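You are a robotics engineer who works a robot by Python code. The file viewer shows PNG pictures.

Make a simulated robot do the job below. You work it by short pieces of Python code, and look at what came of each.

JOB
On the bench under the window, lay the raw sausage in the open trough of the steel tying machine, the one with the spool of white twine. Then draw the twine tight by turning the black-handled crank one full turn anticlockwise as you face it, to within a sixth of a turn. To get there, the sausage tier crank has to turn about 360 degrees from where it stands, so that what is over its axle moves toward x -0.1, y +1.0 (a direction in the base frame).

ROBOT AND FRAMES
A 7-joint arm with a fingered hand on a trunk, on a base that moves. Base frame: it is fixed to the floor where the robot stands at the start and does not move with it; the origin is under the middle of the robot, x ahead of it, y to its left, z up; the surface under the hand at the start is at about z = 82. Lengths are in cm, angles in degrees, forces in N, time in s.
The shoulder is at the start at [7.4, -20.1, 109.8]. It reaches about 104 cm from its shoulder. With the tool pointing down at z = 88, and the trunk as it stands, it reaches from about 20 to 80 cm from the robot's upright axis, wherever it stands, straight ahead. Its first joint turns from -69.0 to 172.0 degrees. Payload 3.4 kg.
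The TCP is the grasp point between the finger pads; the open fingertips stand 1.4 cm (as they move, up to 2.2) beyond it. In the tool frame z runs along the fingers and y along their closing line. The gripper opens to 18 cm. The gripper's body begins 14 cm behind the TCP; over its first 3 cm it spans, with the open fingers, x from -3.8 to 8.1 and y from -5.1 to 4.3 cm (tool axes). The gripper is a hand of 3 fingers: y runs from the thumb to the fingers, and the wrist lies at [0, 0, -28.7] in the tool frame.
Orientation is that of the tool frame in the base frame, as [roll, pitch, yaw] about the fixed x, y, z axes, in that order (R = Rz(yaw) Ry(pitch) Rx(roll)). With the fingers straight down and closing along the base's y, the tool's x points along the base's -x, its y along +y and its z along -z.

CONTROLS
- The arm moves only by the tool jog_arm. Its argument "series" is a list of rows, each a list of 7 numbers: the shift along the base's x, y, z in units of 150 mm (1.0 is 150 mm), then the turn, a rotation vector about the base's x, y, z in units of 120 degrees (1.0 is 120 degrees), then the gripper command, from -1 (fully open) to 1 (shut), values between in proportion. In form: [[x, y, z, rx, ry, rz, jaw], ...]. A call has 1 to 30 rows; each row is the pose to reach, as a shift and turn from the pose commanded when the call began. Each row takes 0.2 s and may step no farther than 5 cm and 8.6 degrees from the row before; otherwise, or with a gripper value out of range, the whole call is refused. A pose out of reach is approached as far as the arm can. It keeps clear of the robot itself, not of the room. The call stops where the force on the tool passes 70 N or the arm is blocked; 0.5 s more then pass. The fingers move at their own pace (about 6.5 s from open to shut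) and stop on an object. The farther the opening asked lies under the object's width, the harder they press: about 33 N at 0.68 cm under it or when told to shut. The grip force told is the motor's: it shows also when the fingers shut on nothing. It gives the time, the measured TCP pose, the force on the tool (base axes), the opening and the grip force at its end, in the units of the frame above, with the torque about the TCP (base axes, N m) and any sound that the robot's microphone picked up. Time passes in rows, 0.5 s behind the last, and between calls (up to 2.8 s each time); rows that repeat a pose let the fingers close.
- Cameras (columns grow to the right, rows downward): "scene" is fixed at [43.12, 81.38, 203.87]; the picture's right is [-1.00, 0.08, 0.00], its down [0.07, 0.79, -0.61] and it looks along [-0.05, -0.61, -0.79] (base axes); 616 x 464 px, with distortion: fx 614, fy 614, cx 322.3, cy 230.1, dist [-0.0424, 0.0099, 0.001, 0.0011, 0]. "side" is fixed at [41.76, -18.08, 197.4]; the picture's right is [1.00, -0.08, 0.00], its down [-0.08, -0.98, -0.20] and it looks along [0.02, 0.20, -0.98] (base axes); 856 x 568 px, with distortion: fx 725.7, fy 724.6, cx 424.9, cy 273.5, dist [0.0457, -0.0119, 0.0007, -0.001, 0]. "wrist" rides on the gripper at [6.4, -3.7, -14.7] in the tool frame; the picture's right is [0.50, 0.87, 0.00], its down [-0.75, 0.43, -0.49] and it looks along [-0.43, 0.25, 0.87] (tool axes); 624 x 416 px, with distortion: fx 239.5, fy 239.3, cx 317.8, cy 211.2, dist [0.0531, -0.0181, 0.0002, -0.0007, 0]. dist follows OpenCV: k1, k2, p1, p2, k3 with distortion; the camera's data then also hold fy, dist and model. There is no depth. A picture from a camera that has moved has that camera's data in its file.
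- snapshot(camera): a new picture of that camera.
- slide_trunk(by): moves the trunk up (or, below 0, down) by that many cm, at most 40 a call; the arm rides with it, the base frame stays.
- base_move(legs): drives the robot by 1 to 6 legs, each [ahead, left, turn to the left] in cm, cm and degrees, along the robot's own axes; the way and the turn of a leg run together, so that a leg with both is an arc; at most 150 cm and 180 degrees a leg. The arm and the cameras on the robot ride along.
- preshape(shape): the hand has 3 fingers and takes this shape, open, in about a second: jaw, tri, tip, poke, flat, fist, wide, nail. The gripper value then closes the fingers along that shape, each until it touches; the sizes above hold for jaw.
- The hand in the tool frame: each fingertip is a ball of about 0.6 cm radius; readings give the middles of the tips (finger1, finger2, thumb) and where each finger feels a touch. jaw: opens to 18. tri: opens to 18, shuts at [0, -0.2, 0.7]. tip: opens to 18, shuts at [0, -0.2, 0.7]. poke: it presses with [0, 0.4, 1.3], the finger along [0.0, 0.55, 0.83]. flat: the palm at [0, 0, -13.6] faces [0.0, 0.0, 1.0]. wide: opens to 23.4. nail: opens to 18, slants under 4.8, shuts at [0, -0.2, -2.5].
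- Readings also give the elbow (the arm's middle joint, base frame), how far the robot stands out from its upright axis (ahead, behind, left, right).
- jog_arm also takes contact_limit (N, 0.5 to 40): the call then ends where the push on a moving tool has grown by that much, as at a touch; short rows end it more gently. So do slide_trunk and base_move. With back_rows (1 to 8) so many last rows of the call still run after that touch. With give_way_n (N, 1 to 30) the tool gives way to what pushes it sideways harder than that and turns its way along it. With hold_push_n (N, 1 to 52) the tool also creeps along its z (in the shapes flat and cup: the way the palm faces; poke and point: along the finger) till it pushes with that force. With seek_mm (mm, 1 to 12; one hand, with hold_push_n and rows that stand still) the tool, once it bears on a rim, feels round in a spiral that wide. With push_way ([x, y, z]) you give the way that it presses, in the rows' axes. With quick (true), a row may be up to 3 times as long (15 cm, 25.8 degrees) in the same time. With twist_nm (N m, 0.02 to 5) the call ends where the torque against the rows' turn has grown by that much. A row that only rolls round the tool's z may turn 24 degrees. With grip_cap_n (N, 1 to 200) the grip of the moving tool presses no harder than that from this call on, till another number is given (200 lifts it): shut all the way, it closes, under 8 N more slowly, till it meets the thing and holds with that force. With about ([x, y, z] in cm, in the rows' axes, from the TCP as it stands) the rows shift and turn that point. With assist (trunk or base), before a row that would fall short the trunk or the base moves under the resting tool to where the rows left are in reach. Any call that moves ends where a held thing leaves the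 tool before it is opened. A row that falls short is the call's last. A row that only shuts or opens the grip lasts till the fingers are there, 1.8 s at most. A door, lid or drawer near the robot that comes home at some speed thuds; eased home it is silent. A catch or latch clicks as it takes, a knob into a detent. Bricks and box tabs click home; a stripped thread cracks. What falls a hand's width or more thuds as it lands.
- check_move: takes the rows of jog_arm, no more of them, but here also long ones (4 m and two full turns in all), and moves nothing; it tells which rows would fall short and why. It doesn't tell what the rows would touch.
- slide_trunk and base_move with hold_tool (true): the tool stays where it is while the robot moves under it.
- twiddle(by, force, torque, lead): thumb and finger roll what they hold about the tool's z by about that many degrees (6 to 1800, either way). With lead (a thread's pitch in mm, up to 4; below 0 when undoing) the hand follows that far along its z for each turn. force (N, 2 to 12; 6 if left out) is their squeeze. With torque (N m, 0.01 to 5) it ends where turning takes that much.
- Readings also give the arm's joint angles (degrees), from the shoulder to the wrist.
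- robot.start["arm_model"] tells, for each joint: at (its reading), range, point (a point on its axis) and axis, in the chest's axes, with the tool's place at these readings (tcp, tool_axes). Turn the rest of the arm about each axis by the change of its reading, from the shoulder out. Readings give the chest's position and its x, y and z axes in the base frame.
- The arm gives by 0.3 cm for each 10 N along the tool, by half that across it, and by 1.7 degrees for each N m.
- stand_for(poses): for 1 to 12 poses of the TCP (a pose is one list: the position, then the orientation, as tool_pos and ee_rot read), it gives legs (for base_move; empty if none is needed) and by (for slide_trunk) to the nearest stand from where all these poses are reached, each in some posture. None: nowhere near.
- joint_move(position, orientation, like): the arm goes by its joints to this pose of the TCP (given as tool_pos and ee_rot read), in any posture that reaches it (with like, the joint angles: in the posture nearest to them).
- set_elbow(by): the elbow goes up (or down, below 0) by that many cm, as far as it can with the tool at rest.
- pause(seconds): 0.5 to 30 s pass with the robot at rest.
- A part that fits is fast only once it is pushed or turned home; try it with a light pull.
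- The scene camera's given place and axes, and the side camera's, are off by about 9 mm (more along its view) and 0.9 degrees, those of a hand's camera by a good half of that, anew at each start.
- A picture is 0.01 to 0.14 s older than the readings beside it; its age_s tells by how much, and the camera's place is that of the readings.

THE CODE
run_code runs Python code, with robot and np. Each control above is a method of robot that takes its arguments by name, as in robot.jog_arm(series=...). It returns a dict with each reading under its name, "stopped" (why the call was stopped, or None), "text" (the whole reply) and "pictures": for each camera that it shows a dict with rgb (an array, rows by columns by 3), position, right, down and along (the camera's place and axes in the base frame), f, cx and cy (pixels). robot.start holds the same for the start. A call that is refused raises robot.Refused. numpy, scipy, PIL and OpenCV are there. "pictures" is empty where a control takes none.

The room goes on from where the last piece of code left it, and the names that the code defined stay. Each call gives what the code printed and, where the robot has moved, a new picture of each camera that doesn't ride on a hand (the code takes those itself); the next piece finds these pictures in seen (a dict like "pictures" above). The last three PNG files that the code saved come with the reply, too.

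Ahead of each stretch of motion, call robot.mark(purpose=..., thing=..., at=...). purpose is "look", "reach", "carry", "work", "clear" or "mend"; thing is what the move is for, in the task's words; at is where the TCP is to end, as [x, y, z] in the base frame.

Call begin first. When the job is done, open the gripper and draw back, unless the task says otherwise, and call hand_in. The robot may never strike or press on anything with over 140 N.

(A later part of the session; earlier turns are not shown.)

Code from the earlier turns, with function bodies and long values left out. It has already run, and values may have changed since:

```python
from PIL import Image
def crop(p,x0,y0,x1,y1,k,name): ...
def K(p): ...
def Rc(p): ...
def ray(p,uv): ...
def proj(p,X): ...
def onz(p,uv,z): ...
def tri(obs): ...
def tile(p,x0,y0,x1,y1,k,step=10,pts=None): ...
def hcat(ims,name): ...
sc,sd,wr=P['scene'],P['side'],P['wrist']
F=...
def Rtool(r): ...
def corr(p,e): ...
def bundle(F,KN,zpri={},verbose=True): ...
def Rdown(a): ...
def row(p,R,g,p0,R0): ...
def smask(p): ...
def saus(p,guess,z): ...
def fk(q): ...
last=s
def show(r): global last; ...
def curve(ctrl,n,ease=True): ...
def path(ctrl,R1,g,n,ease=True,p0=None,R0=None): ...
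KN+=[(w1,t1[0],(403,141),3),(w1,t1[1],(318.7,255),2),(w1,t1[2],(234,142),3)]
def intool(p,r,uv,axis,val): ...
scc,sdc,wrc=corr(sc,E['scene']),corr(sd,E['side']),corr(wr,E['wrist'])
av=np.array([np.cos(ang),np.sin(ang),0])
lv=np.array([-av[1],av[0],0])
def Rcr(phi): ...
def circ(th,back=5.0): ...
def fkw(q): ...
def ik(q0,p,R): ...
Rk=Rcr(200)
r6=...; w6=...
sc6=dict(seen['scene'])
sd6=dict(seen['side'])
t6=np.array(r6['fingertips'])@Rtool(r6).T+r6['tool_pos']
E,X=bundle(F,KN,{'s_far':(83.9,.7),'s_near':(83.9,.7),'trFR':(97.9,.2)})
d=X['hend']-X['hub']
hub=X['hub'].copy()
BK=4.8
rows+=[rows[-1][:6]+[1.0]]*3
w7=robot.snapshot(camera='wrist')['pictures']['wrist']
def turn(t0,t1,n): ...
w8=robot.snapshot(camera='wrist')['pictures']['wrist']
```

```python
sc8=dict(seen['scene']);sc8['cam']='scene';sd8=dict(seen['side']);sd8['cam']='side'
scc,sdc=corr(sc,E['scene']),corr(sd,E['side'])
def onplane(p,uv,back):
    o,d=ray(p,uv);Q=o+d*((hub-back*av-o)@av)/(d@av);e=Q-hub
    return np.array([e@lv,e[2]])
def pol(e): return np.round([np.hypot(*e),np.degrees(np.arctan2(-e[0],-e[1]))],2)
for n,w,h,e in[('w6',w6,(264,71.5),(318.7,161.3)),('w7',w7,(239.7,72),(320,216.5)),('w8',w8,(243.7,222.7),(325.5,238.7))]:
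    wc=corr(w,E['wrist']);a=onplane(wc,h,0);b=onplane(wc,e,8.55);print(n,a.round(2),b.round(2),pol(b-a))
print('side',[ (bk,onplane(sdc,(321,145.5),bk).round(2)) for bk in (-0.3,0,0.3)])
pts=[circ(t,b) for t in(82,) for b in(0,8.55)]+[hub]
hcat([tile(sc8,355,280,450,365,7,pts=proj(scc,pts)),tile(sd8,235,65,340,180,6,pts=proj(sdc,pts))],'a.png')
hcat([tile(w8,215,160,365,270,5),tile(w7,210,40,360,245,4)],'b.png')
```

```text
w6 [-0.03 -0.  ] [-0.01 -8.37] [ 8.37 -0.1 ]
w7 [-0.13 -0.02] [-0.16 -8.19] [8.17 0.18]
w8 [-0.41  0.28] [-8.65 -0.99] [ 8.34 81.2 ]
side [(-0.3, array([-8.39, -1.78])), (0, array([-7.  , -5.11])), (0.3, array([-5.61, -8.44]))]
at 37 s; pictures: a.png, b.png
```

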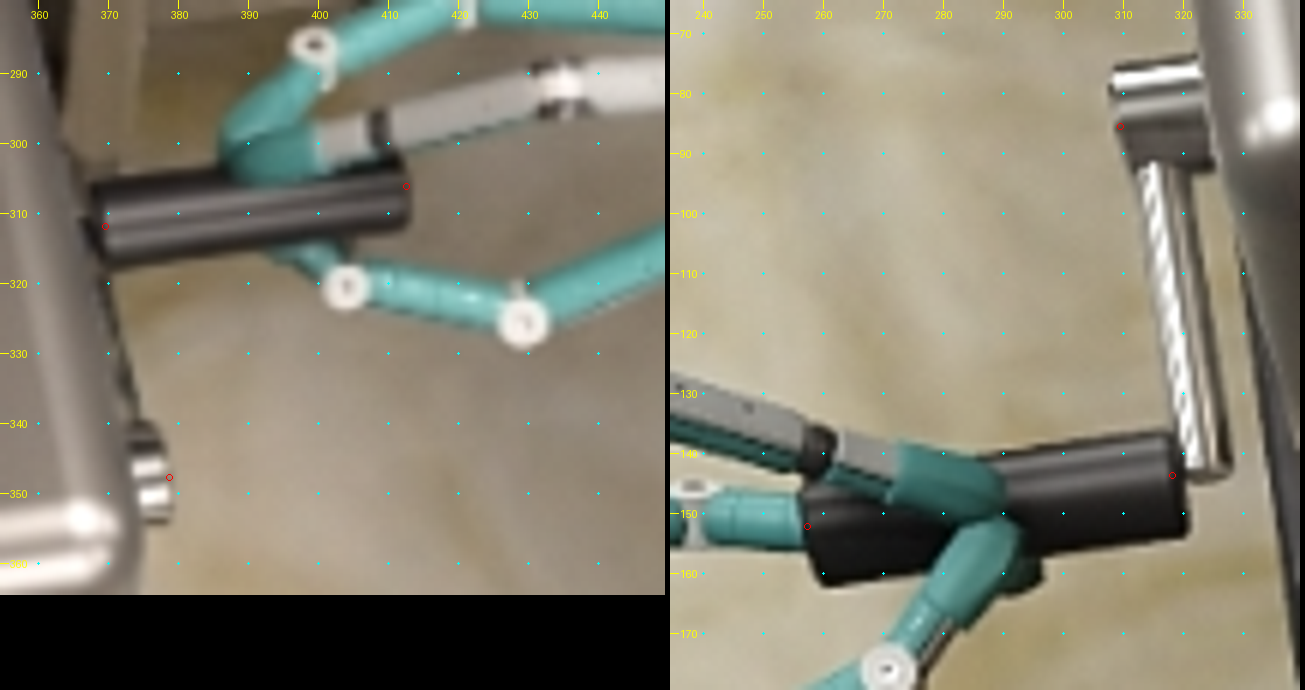

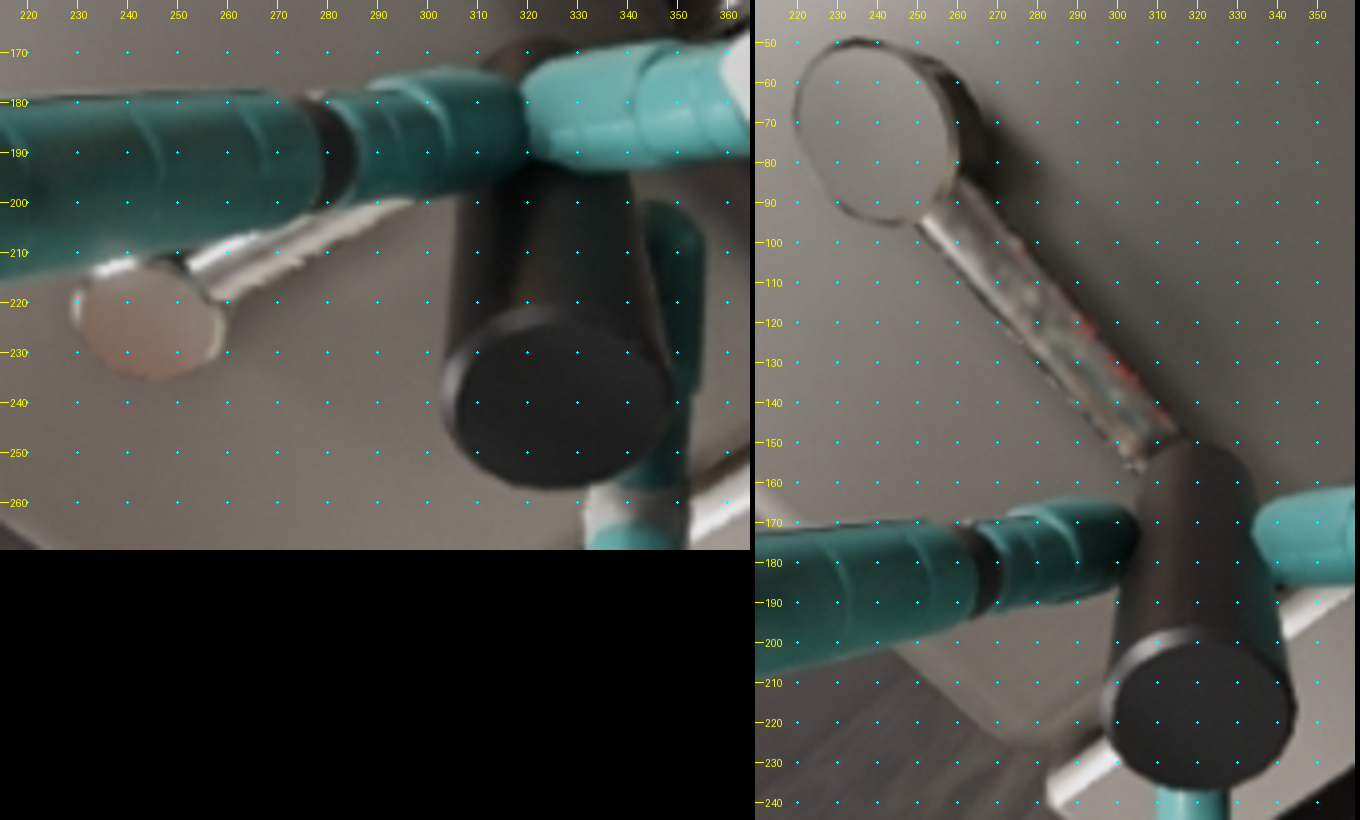

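```python
p90=circ(90,BK);rad=8.35;G=0.77
rows=path([circ(80.5,BK)],Rcr(212),0.56,6,p0=p90,R0=Rk)
rows+=[rows[-1][:6]+[G]]*2
robot.mark(purpose='mend',thing='black-handled crank',at=[float(v) for v in circ(80.5,BK)])
show(robot.jog_arm(series=rows,grip_cap_n=12))
def look(th):
    w=robot.snapshot(camera='wrist')['pictures']['wrist'];w['cam']='wrist'
    tile(w,0,0,624,416,2,step=50,pts=proj(corr(w,E['wrist']),[hub,circ(th,8.55)])).save('a.png');print(circ(th,BK));return w
w9=look(80.5)
def phi(t): return 212+(t-80.5)*268/(362-80.5)
print(robot.check_move(series=[row(circ(t,BK),Rcr(phi(t)),G,circ(80.5,BK),Rcr(212)) for t in np.linspace(92,362,28)])['text'])
```

```text
{'stopped': None, 'clock': 40.0, 'tool_pos': [24.91, 21.43, 100.46], 'ee_rot': [-89.9, -31.9, -86.0], 'wrist_force': [1.8, -1.3, 0.1], 'mean force': [1.05, -1.1, 0.46], 'ft_torque': [0.03, 0.01, -0.03], 'grip_width': 2.74, 'gripper_force': 10.3, 'shape': 'jaw', 'fingertips': [[1.62, 0.99, 0.71], [-1.27, 0.73, 0.48], [-0.1, -1.67, 0.62]], 'touch': [[1.28, 0.72, 0.75], [-0.91, 0.52, 0.52], [0.02, -1.23, 0.53]], 'joint angles': [139.3, -2.3, -139.4, 113.7, -157.6, 81.9, 112.8], 'elbow': [-11.12, 3.46, 131.91], "joints allow a turn about the tool's z of": [70.0, -290.0], 'trunk travel left (down, up)': [-20.8, 33.5], 'robot x, y, heading': [-49.97, 20.06, -0.0], 'stands out': [76.5, 27.1, 26.6, 27.2], 'chest position': [-44.15, 19.69, 110.22]}
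[ 24.82161019  21.45045551 100.52746679]
would fall short: row 19, 20, 21, 22, 23, 24, 25, 26, 27, 28 (row 19: joint 5, 7 at its end (1 is at the shoulder); short by 0.5 cm and 83.0 degrees; another posture of the arm reaches the last pose; with assist the robot looks for a place from which the rows are in reach)
fingertips at the last pose, as now bent (base frame): [[24.9, 29.5, 91.7], [24.6, 30.7, 94.3], [24.9, 28.0, 94.4]]
at 40 s; pictures: scene, side, a.png
```

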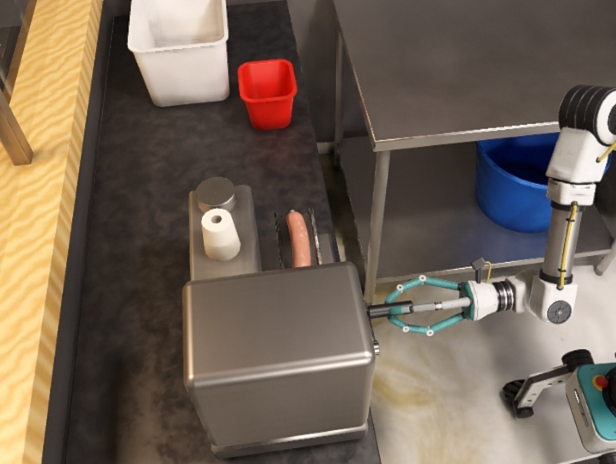

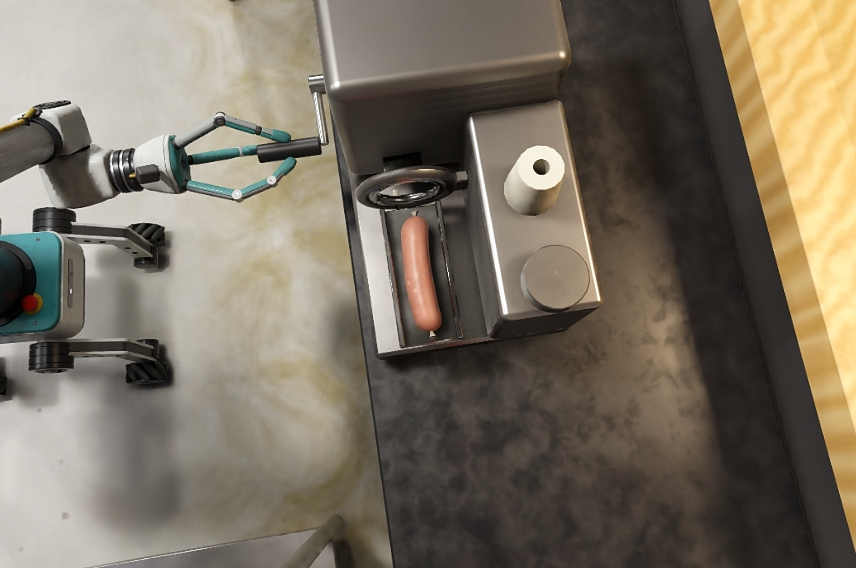

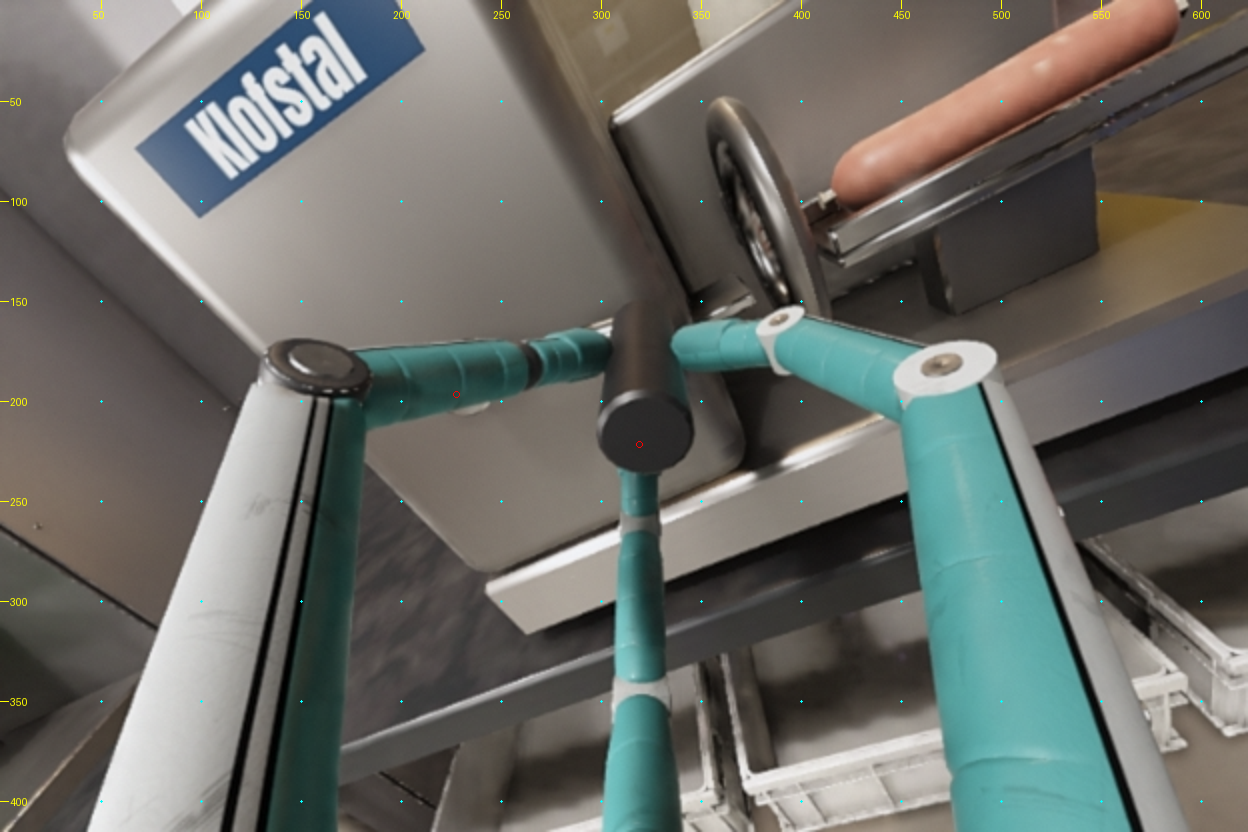

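```python
def crow(t,t0): return [float(v) for v in (*((circ(t,BK)-circ(t0,BK))/15),*(-av*(phi(t)-phi(t0))/120),G)]
def turn(t0,t1,n):
    u=np.arange(1,n+1)/n;u=0.7*u+0.3*(0.5-0.5*np.cos(np.pi*u))
    return [crow(t0+(t1-t0)*k,t0) for k in u]
t=robot.check_move(series=[crow(t,80.5) for t in np.linspace(92,362,28)])['text'];print(t)
if t.startswith('every'):
    robot.mark(purpose='work',thing='black-handled crank',at=[float(v) for v in circ(200,BK)])
    show(robot.jog_arm(series=turn(80.5,200,17)))
    w10=look(200)
```

```text
every row is in reach
fingertips at the last pose, as now bent (base frame): [[24.9, 29.5, 91.7], [24.6, 30.7, 94.3], [24.9, 28.0, 94.4]]
{'stopped': None, 'clock': 43.9, 'tool_pos': [24.04, 32.3, 109.76], 'ee_rot': [89.7, -34.1, 94.4], 'wrist_force': [0.5, -5.3, -2.1], 'ft_torque': [-0.05, 0.05, -0.07], 'grip_width': 2.64, 'gripper_force': 11.8, 'shape': 'jaw', 'fingertips': [[1.59, 0.91, 0.6], [-1.3, 0.84, 0.65], [-0.04, -1.62, 0.6]], 'touch': [[1.29, 0.76, 0.64], [-1.06, 0.74, 0.64], [0.12, -1.21, 0.55]], 'joint angles': [146.9, -7.8, -127.5, 102.7, -142.8, 75.0, -14.3], 'elbow': [-15.48, 7.73, 136.22], "joints allow a turn about the tool's z of": [220.0, -170.0], 'trunk travel left (down, up)': [-20.8, 33.5], 'robot x, y, heading': [-49.97, 20.06, -0.0], 'stands out': [75.6, 27.1, 26.6, 27.0], 'chest position': [-44.08, 19.65, 110.03]}
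[ 23.98999466  32.51058781 109.75204769]
at 44 s; pictures: scene, side, a.png
```

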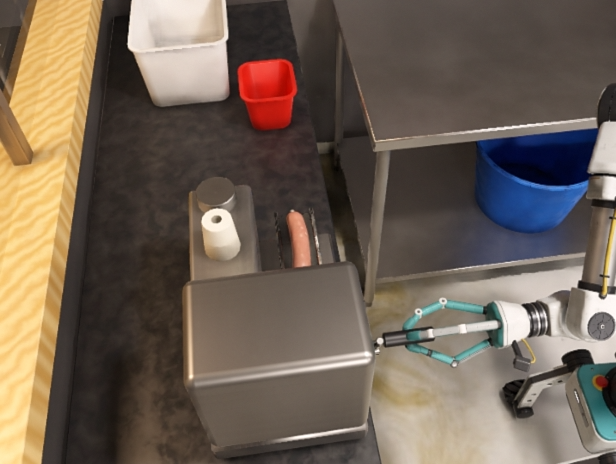

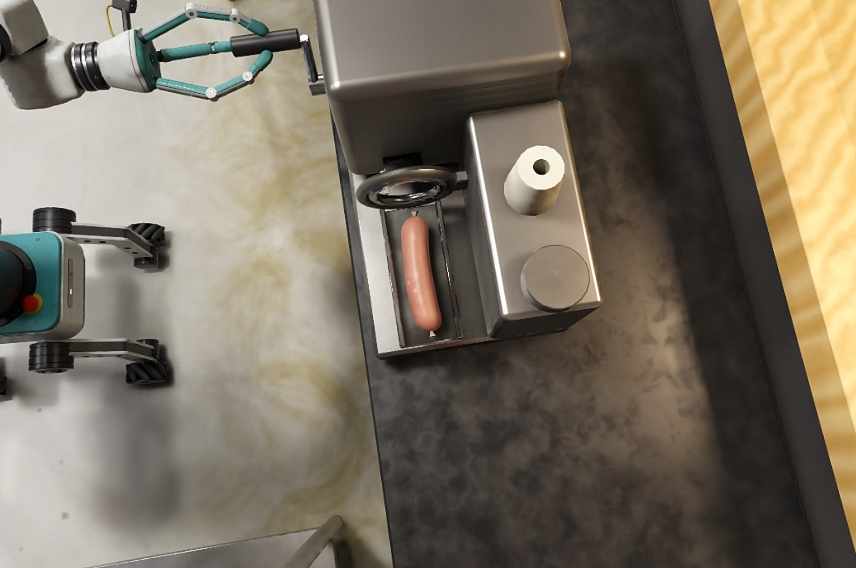

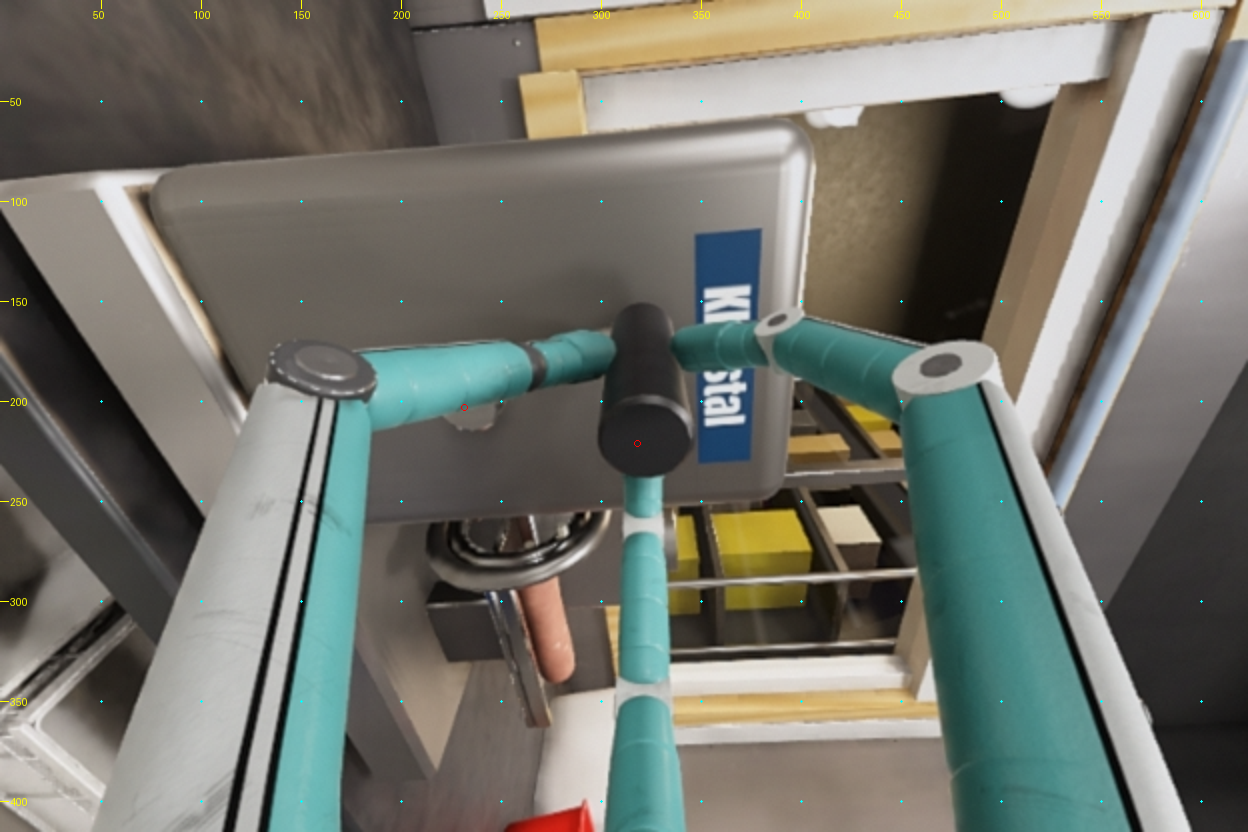

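```python
rows=turn(200,362,23)
t=robot.check_move(series=rows)['text'];print(t)
if t.startswith('every'):
    robot.mark(purpose='work',thing='black-handled crank',at=[float(v) for v in circ(362,BK)])
    show(robot.jog_arm(series=rows))
    w11=look(360)
```

```text
every row is in reach
fingertips at the last pose, as now bent (base frame): [[24.8, 29.4, 91.7], [24.7, 30.9, 94.2], [24.9, 28.1, 94.3]]
{'stopped': None, 'clock': 49.0, 'tool_pos': [24.25, 29.88, 93.74], 'ee_rot': [-90.2, 59.8, -85.7], 'wrist_force': [0.6, 7.2, -3.7], 'ft_torque': [-0.15, 0.02, 0.05], 'grip_width': 2.56, 'gripper_force': 11.9, 'shape': 'jaw', 'fingertips': [[1.52, 1.01, 0.72], [-1.26, 0.96, 0.63], [0.03, -1.45, 0.57]], 'touch': [[1.31, 0.87, 0.68], [-1.03, 0.82, 0.62], [0.1, -1.18, 0.63]], 'joint angles': [130.3, -14.5, -138.7, 102.6, -154.2, 85.2, -154.6], 'elbow': [-9.51, 11.44, 126.18], "joints allow a turn about the tool's z of": [340.0, -20.0], 'trunk travel left (down, up)': [-20.8, 33.5], 'robot x, y, heading': [-49.98, 20.06, -0.0], 'stands out': [75.8, 27.1, 26.6, 27.2], 'chest position': [-43.99, 19.97, 110.0]}
[24.20412402 29.6627585  93.5556143 ]
at 49 s; pictures: scene, side, a.png
```

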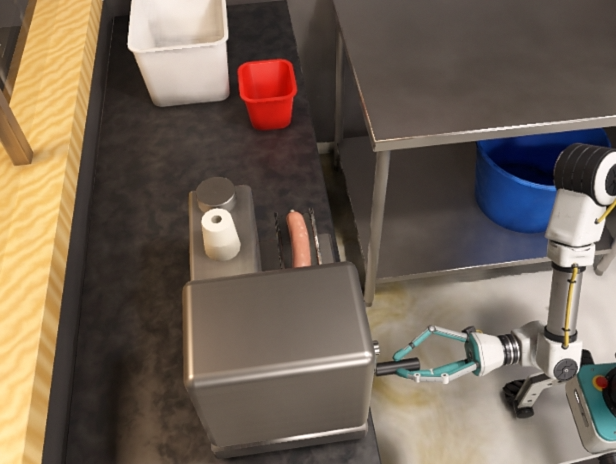

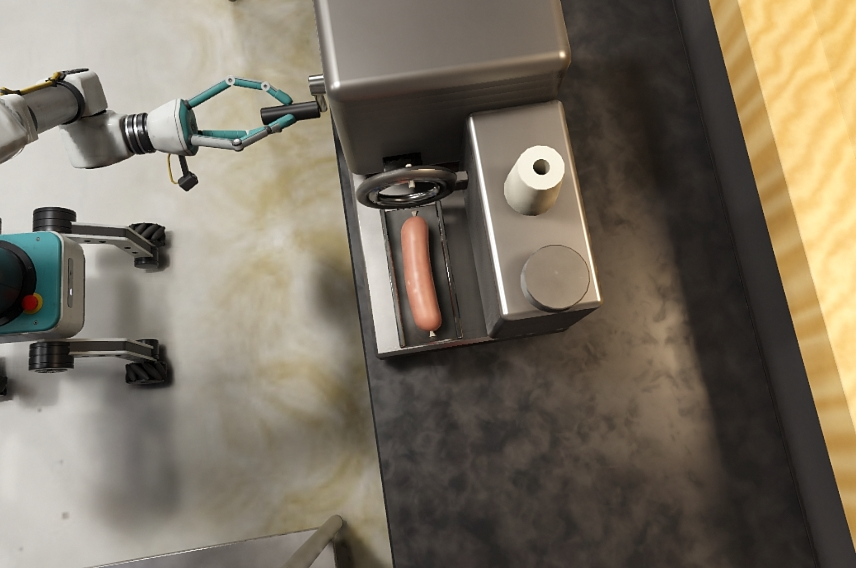

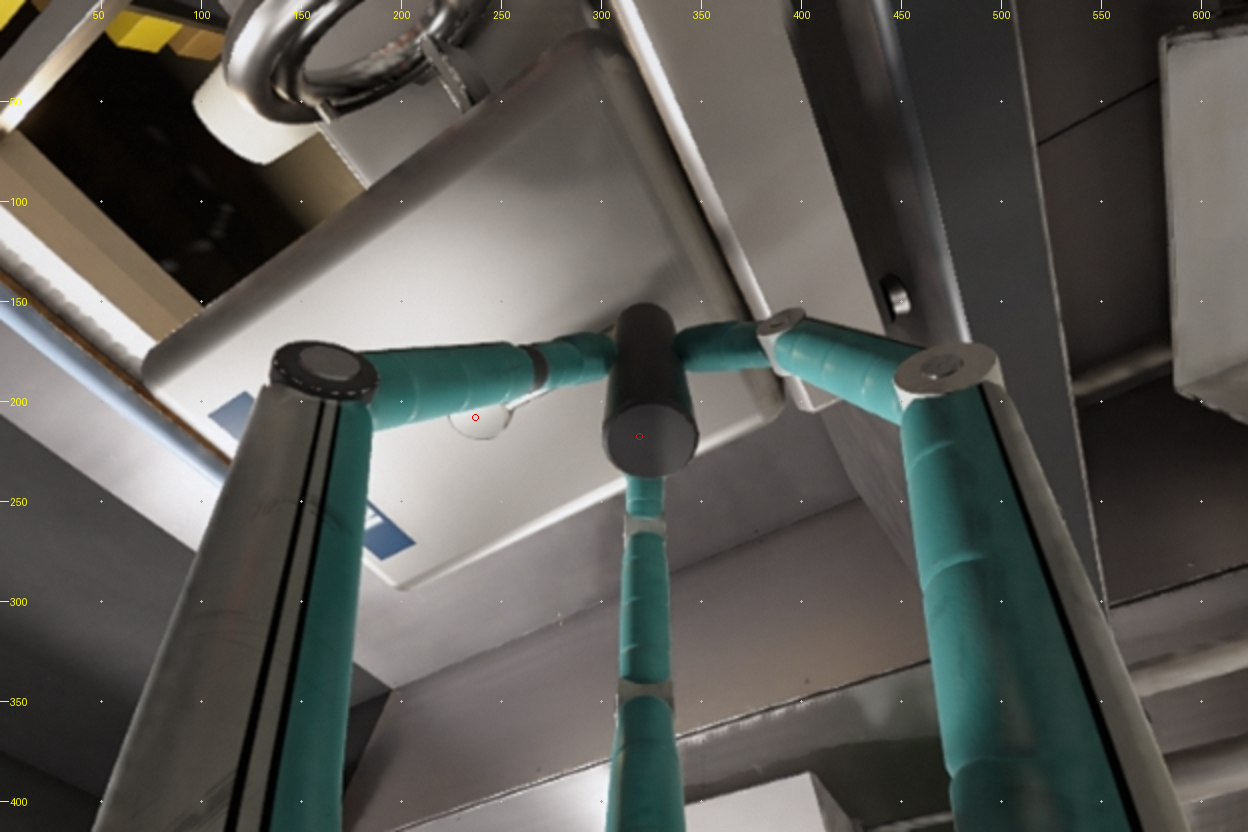

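```python
pe=circ(362,BK);Re=Rcr(phi(362));end=circ(362,20)+np.array([0,0,2.])
rows=[[0,0,0,0,0,0,0.45]]+path([circ(362,12),end],Re,-1,12,p0=pe,R0=Re)
t=robot.check_move(series=rows)['text'];print(t)
if t.startswith('every'):
    robot.mark(purpose='clear',thing='black-handled crank',at=[float(v) for v in end])
    show(robot.jog_arm(series=rows))
    a=robot.snapshot(camera='side')['pictures']['side'];b=robot.snapshot(camera='scene')['pictures']['scene']
    hcat([tile(sd,240,50,480,370,3,step=20),tile(a,240,50,480,370,3,step=20,pts=proj(sdc,[circ(t,8.55) for t in(345,360,375)]))],'b.png')
    Image.fromarray(np.hstack([sc['rgb'],b['rgb']])).save('c.png')
    w12=look(360)
```

```text
every row is in reach
fingertips at the last pose, as now bent (base frame): [[9.8, 28.4, 93.6], [9.6, 29.8, 96.2], [9.8, 27.0, 96.3]]
{'stopped': None, 'clock': 53.8, 'tool_pos': [9.24, 28.34, 95.49], 'ee_rot': [-90.3, 60.0, -85.9], 'wrist_force': [0.2, 0.0, -0.2], 'ft_torque': [0.02, -0.01, -0.02], 'grip_width': 18.02, 'gripper_force': 0.1, 'shape': 'jaw', 'fingertips': [[8.49, 4.92, 0.75], [-8.38, 4.81, 0.8], [0.04, -9.63, 0.76]], 'joint angles': [135.6, -18.2, -128.9, 123.7, -144.3, 105.2, -148.6], 'elbow': [-12.0, 14.48, 128.82], "joints allow a turn about the tool's z of": [340.0, -20.0], 'trunk travel left (down, up)': [-20.7, 33.5], 'robot x, y, heading': [-49.97, 20.06, -0.0], 'stands out': [61.2, 27.1, 26.6, 27.6], 'chest position': [-44.06, 19.82, 110.01]}
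[24.20412402 29.6627585  93.5556143 ]
at 54 s; pictures: scene, side, b.png, c.png, a.png
```

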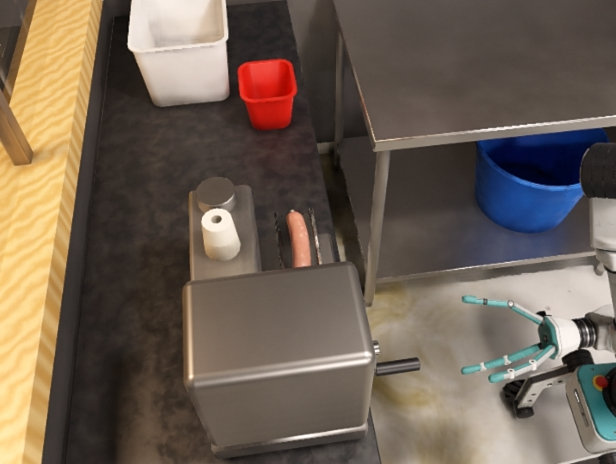

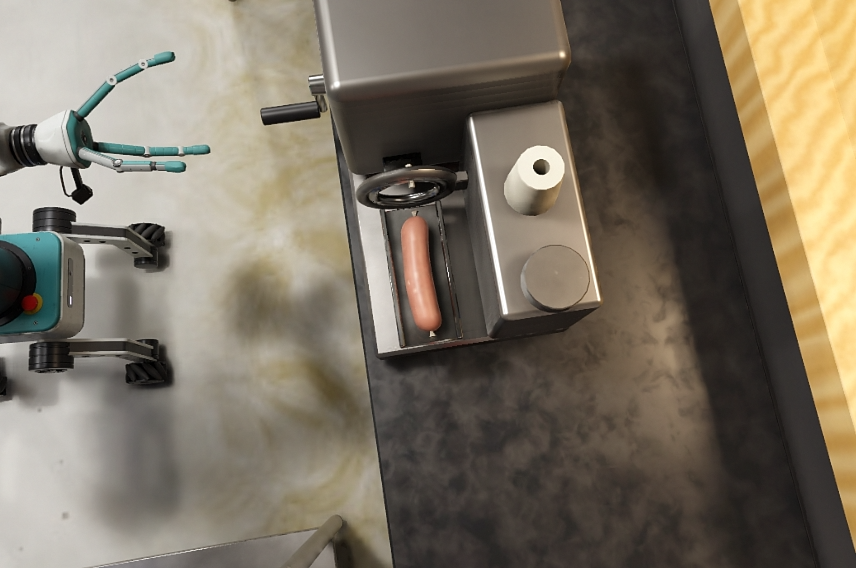

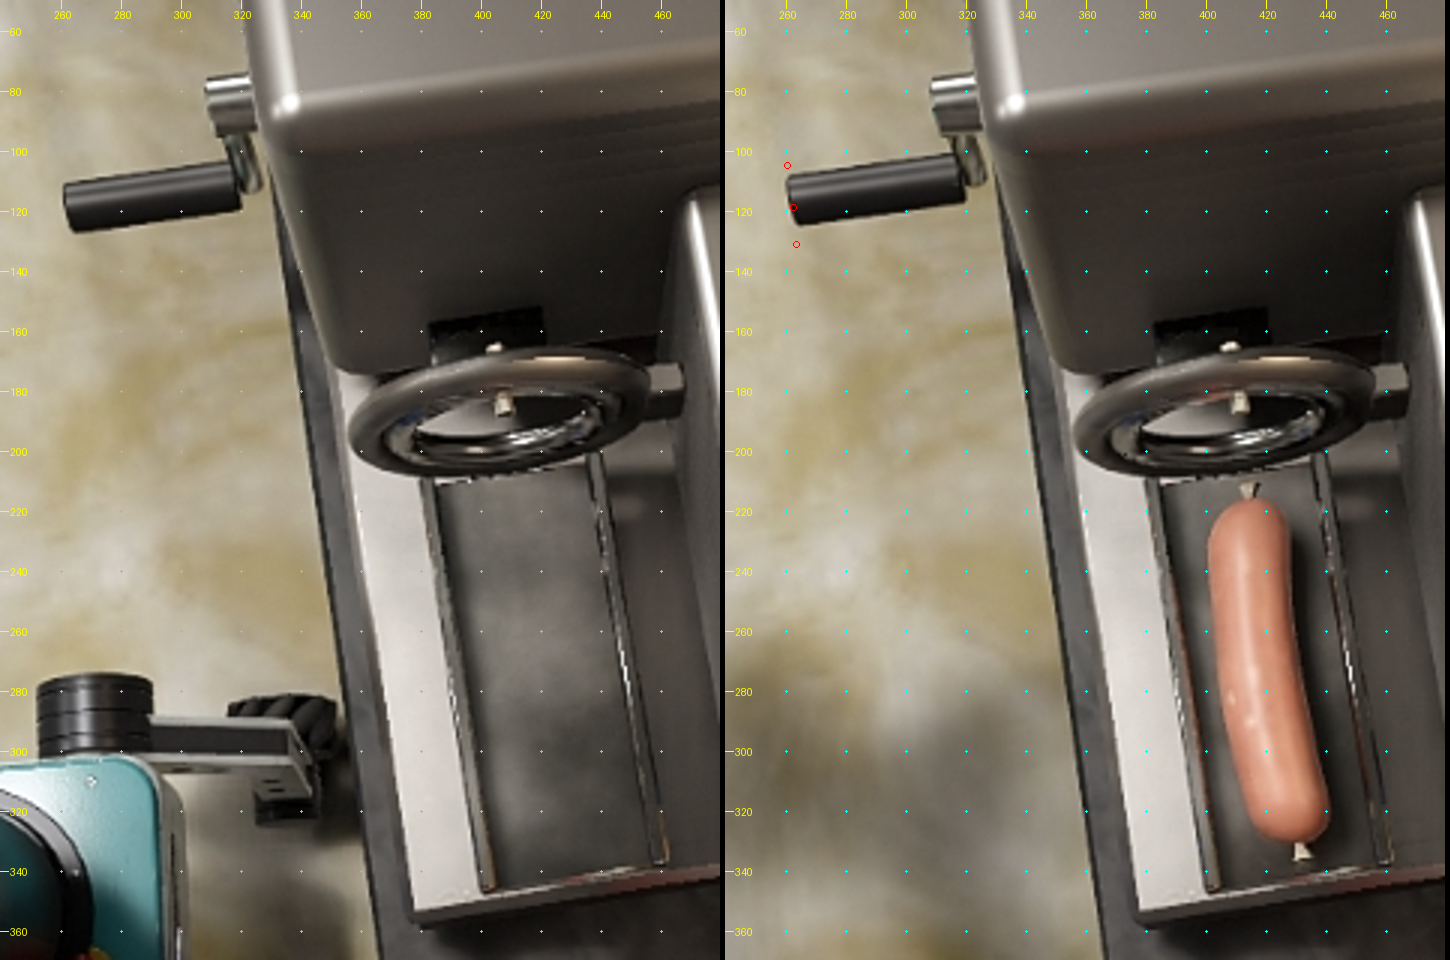

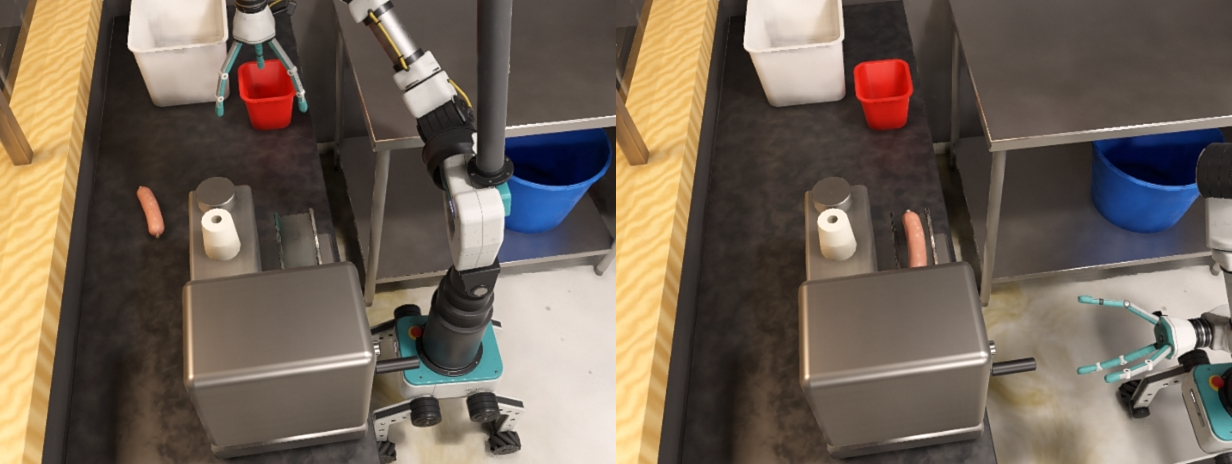

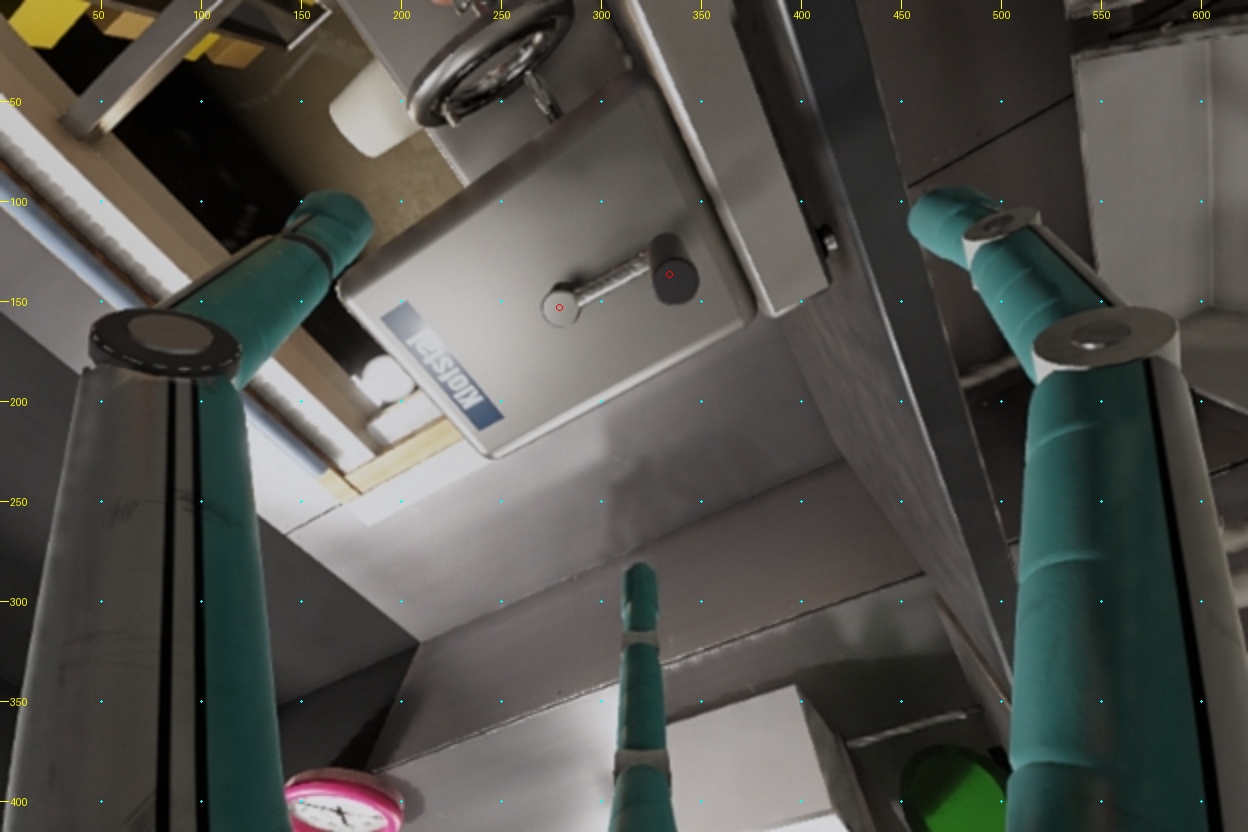

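Request:
hand_in()

```text
Handed in.
```

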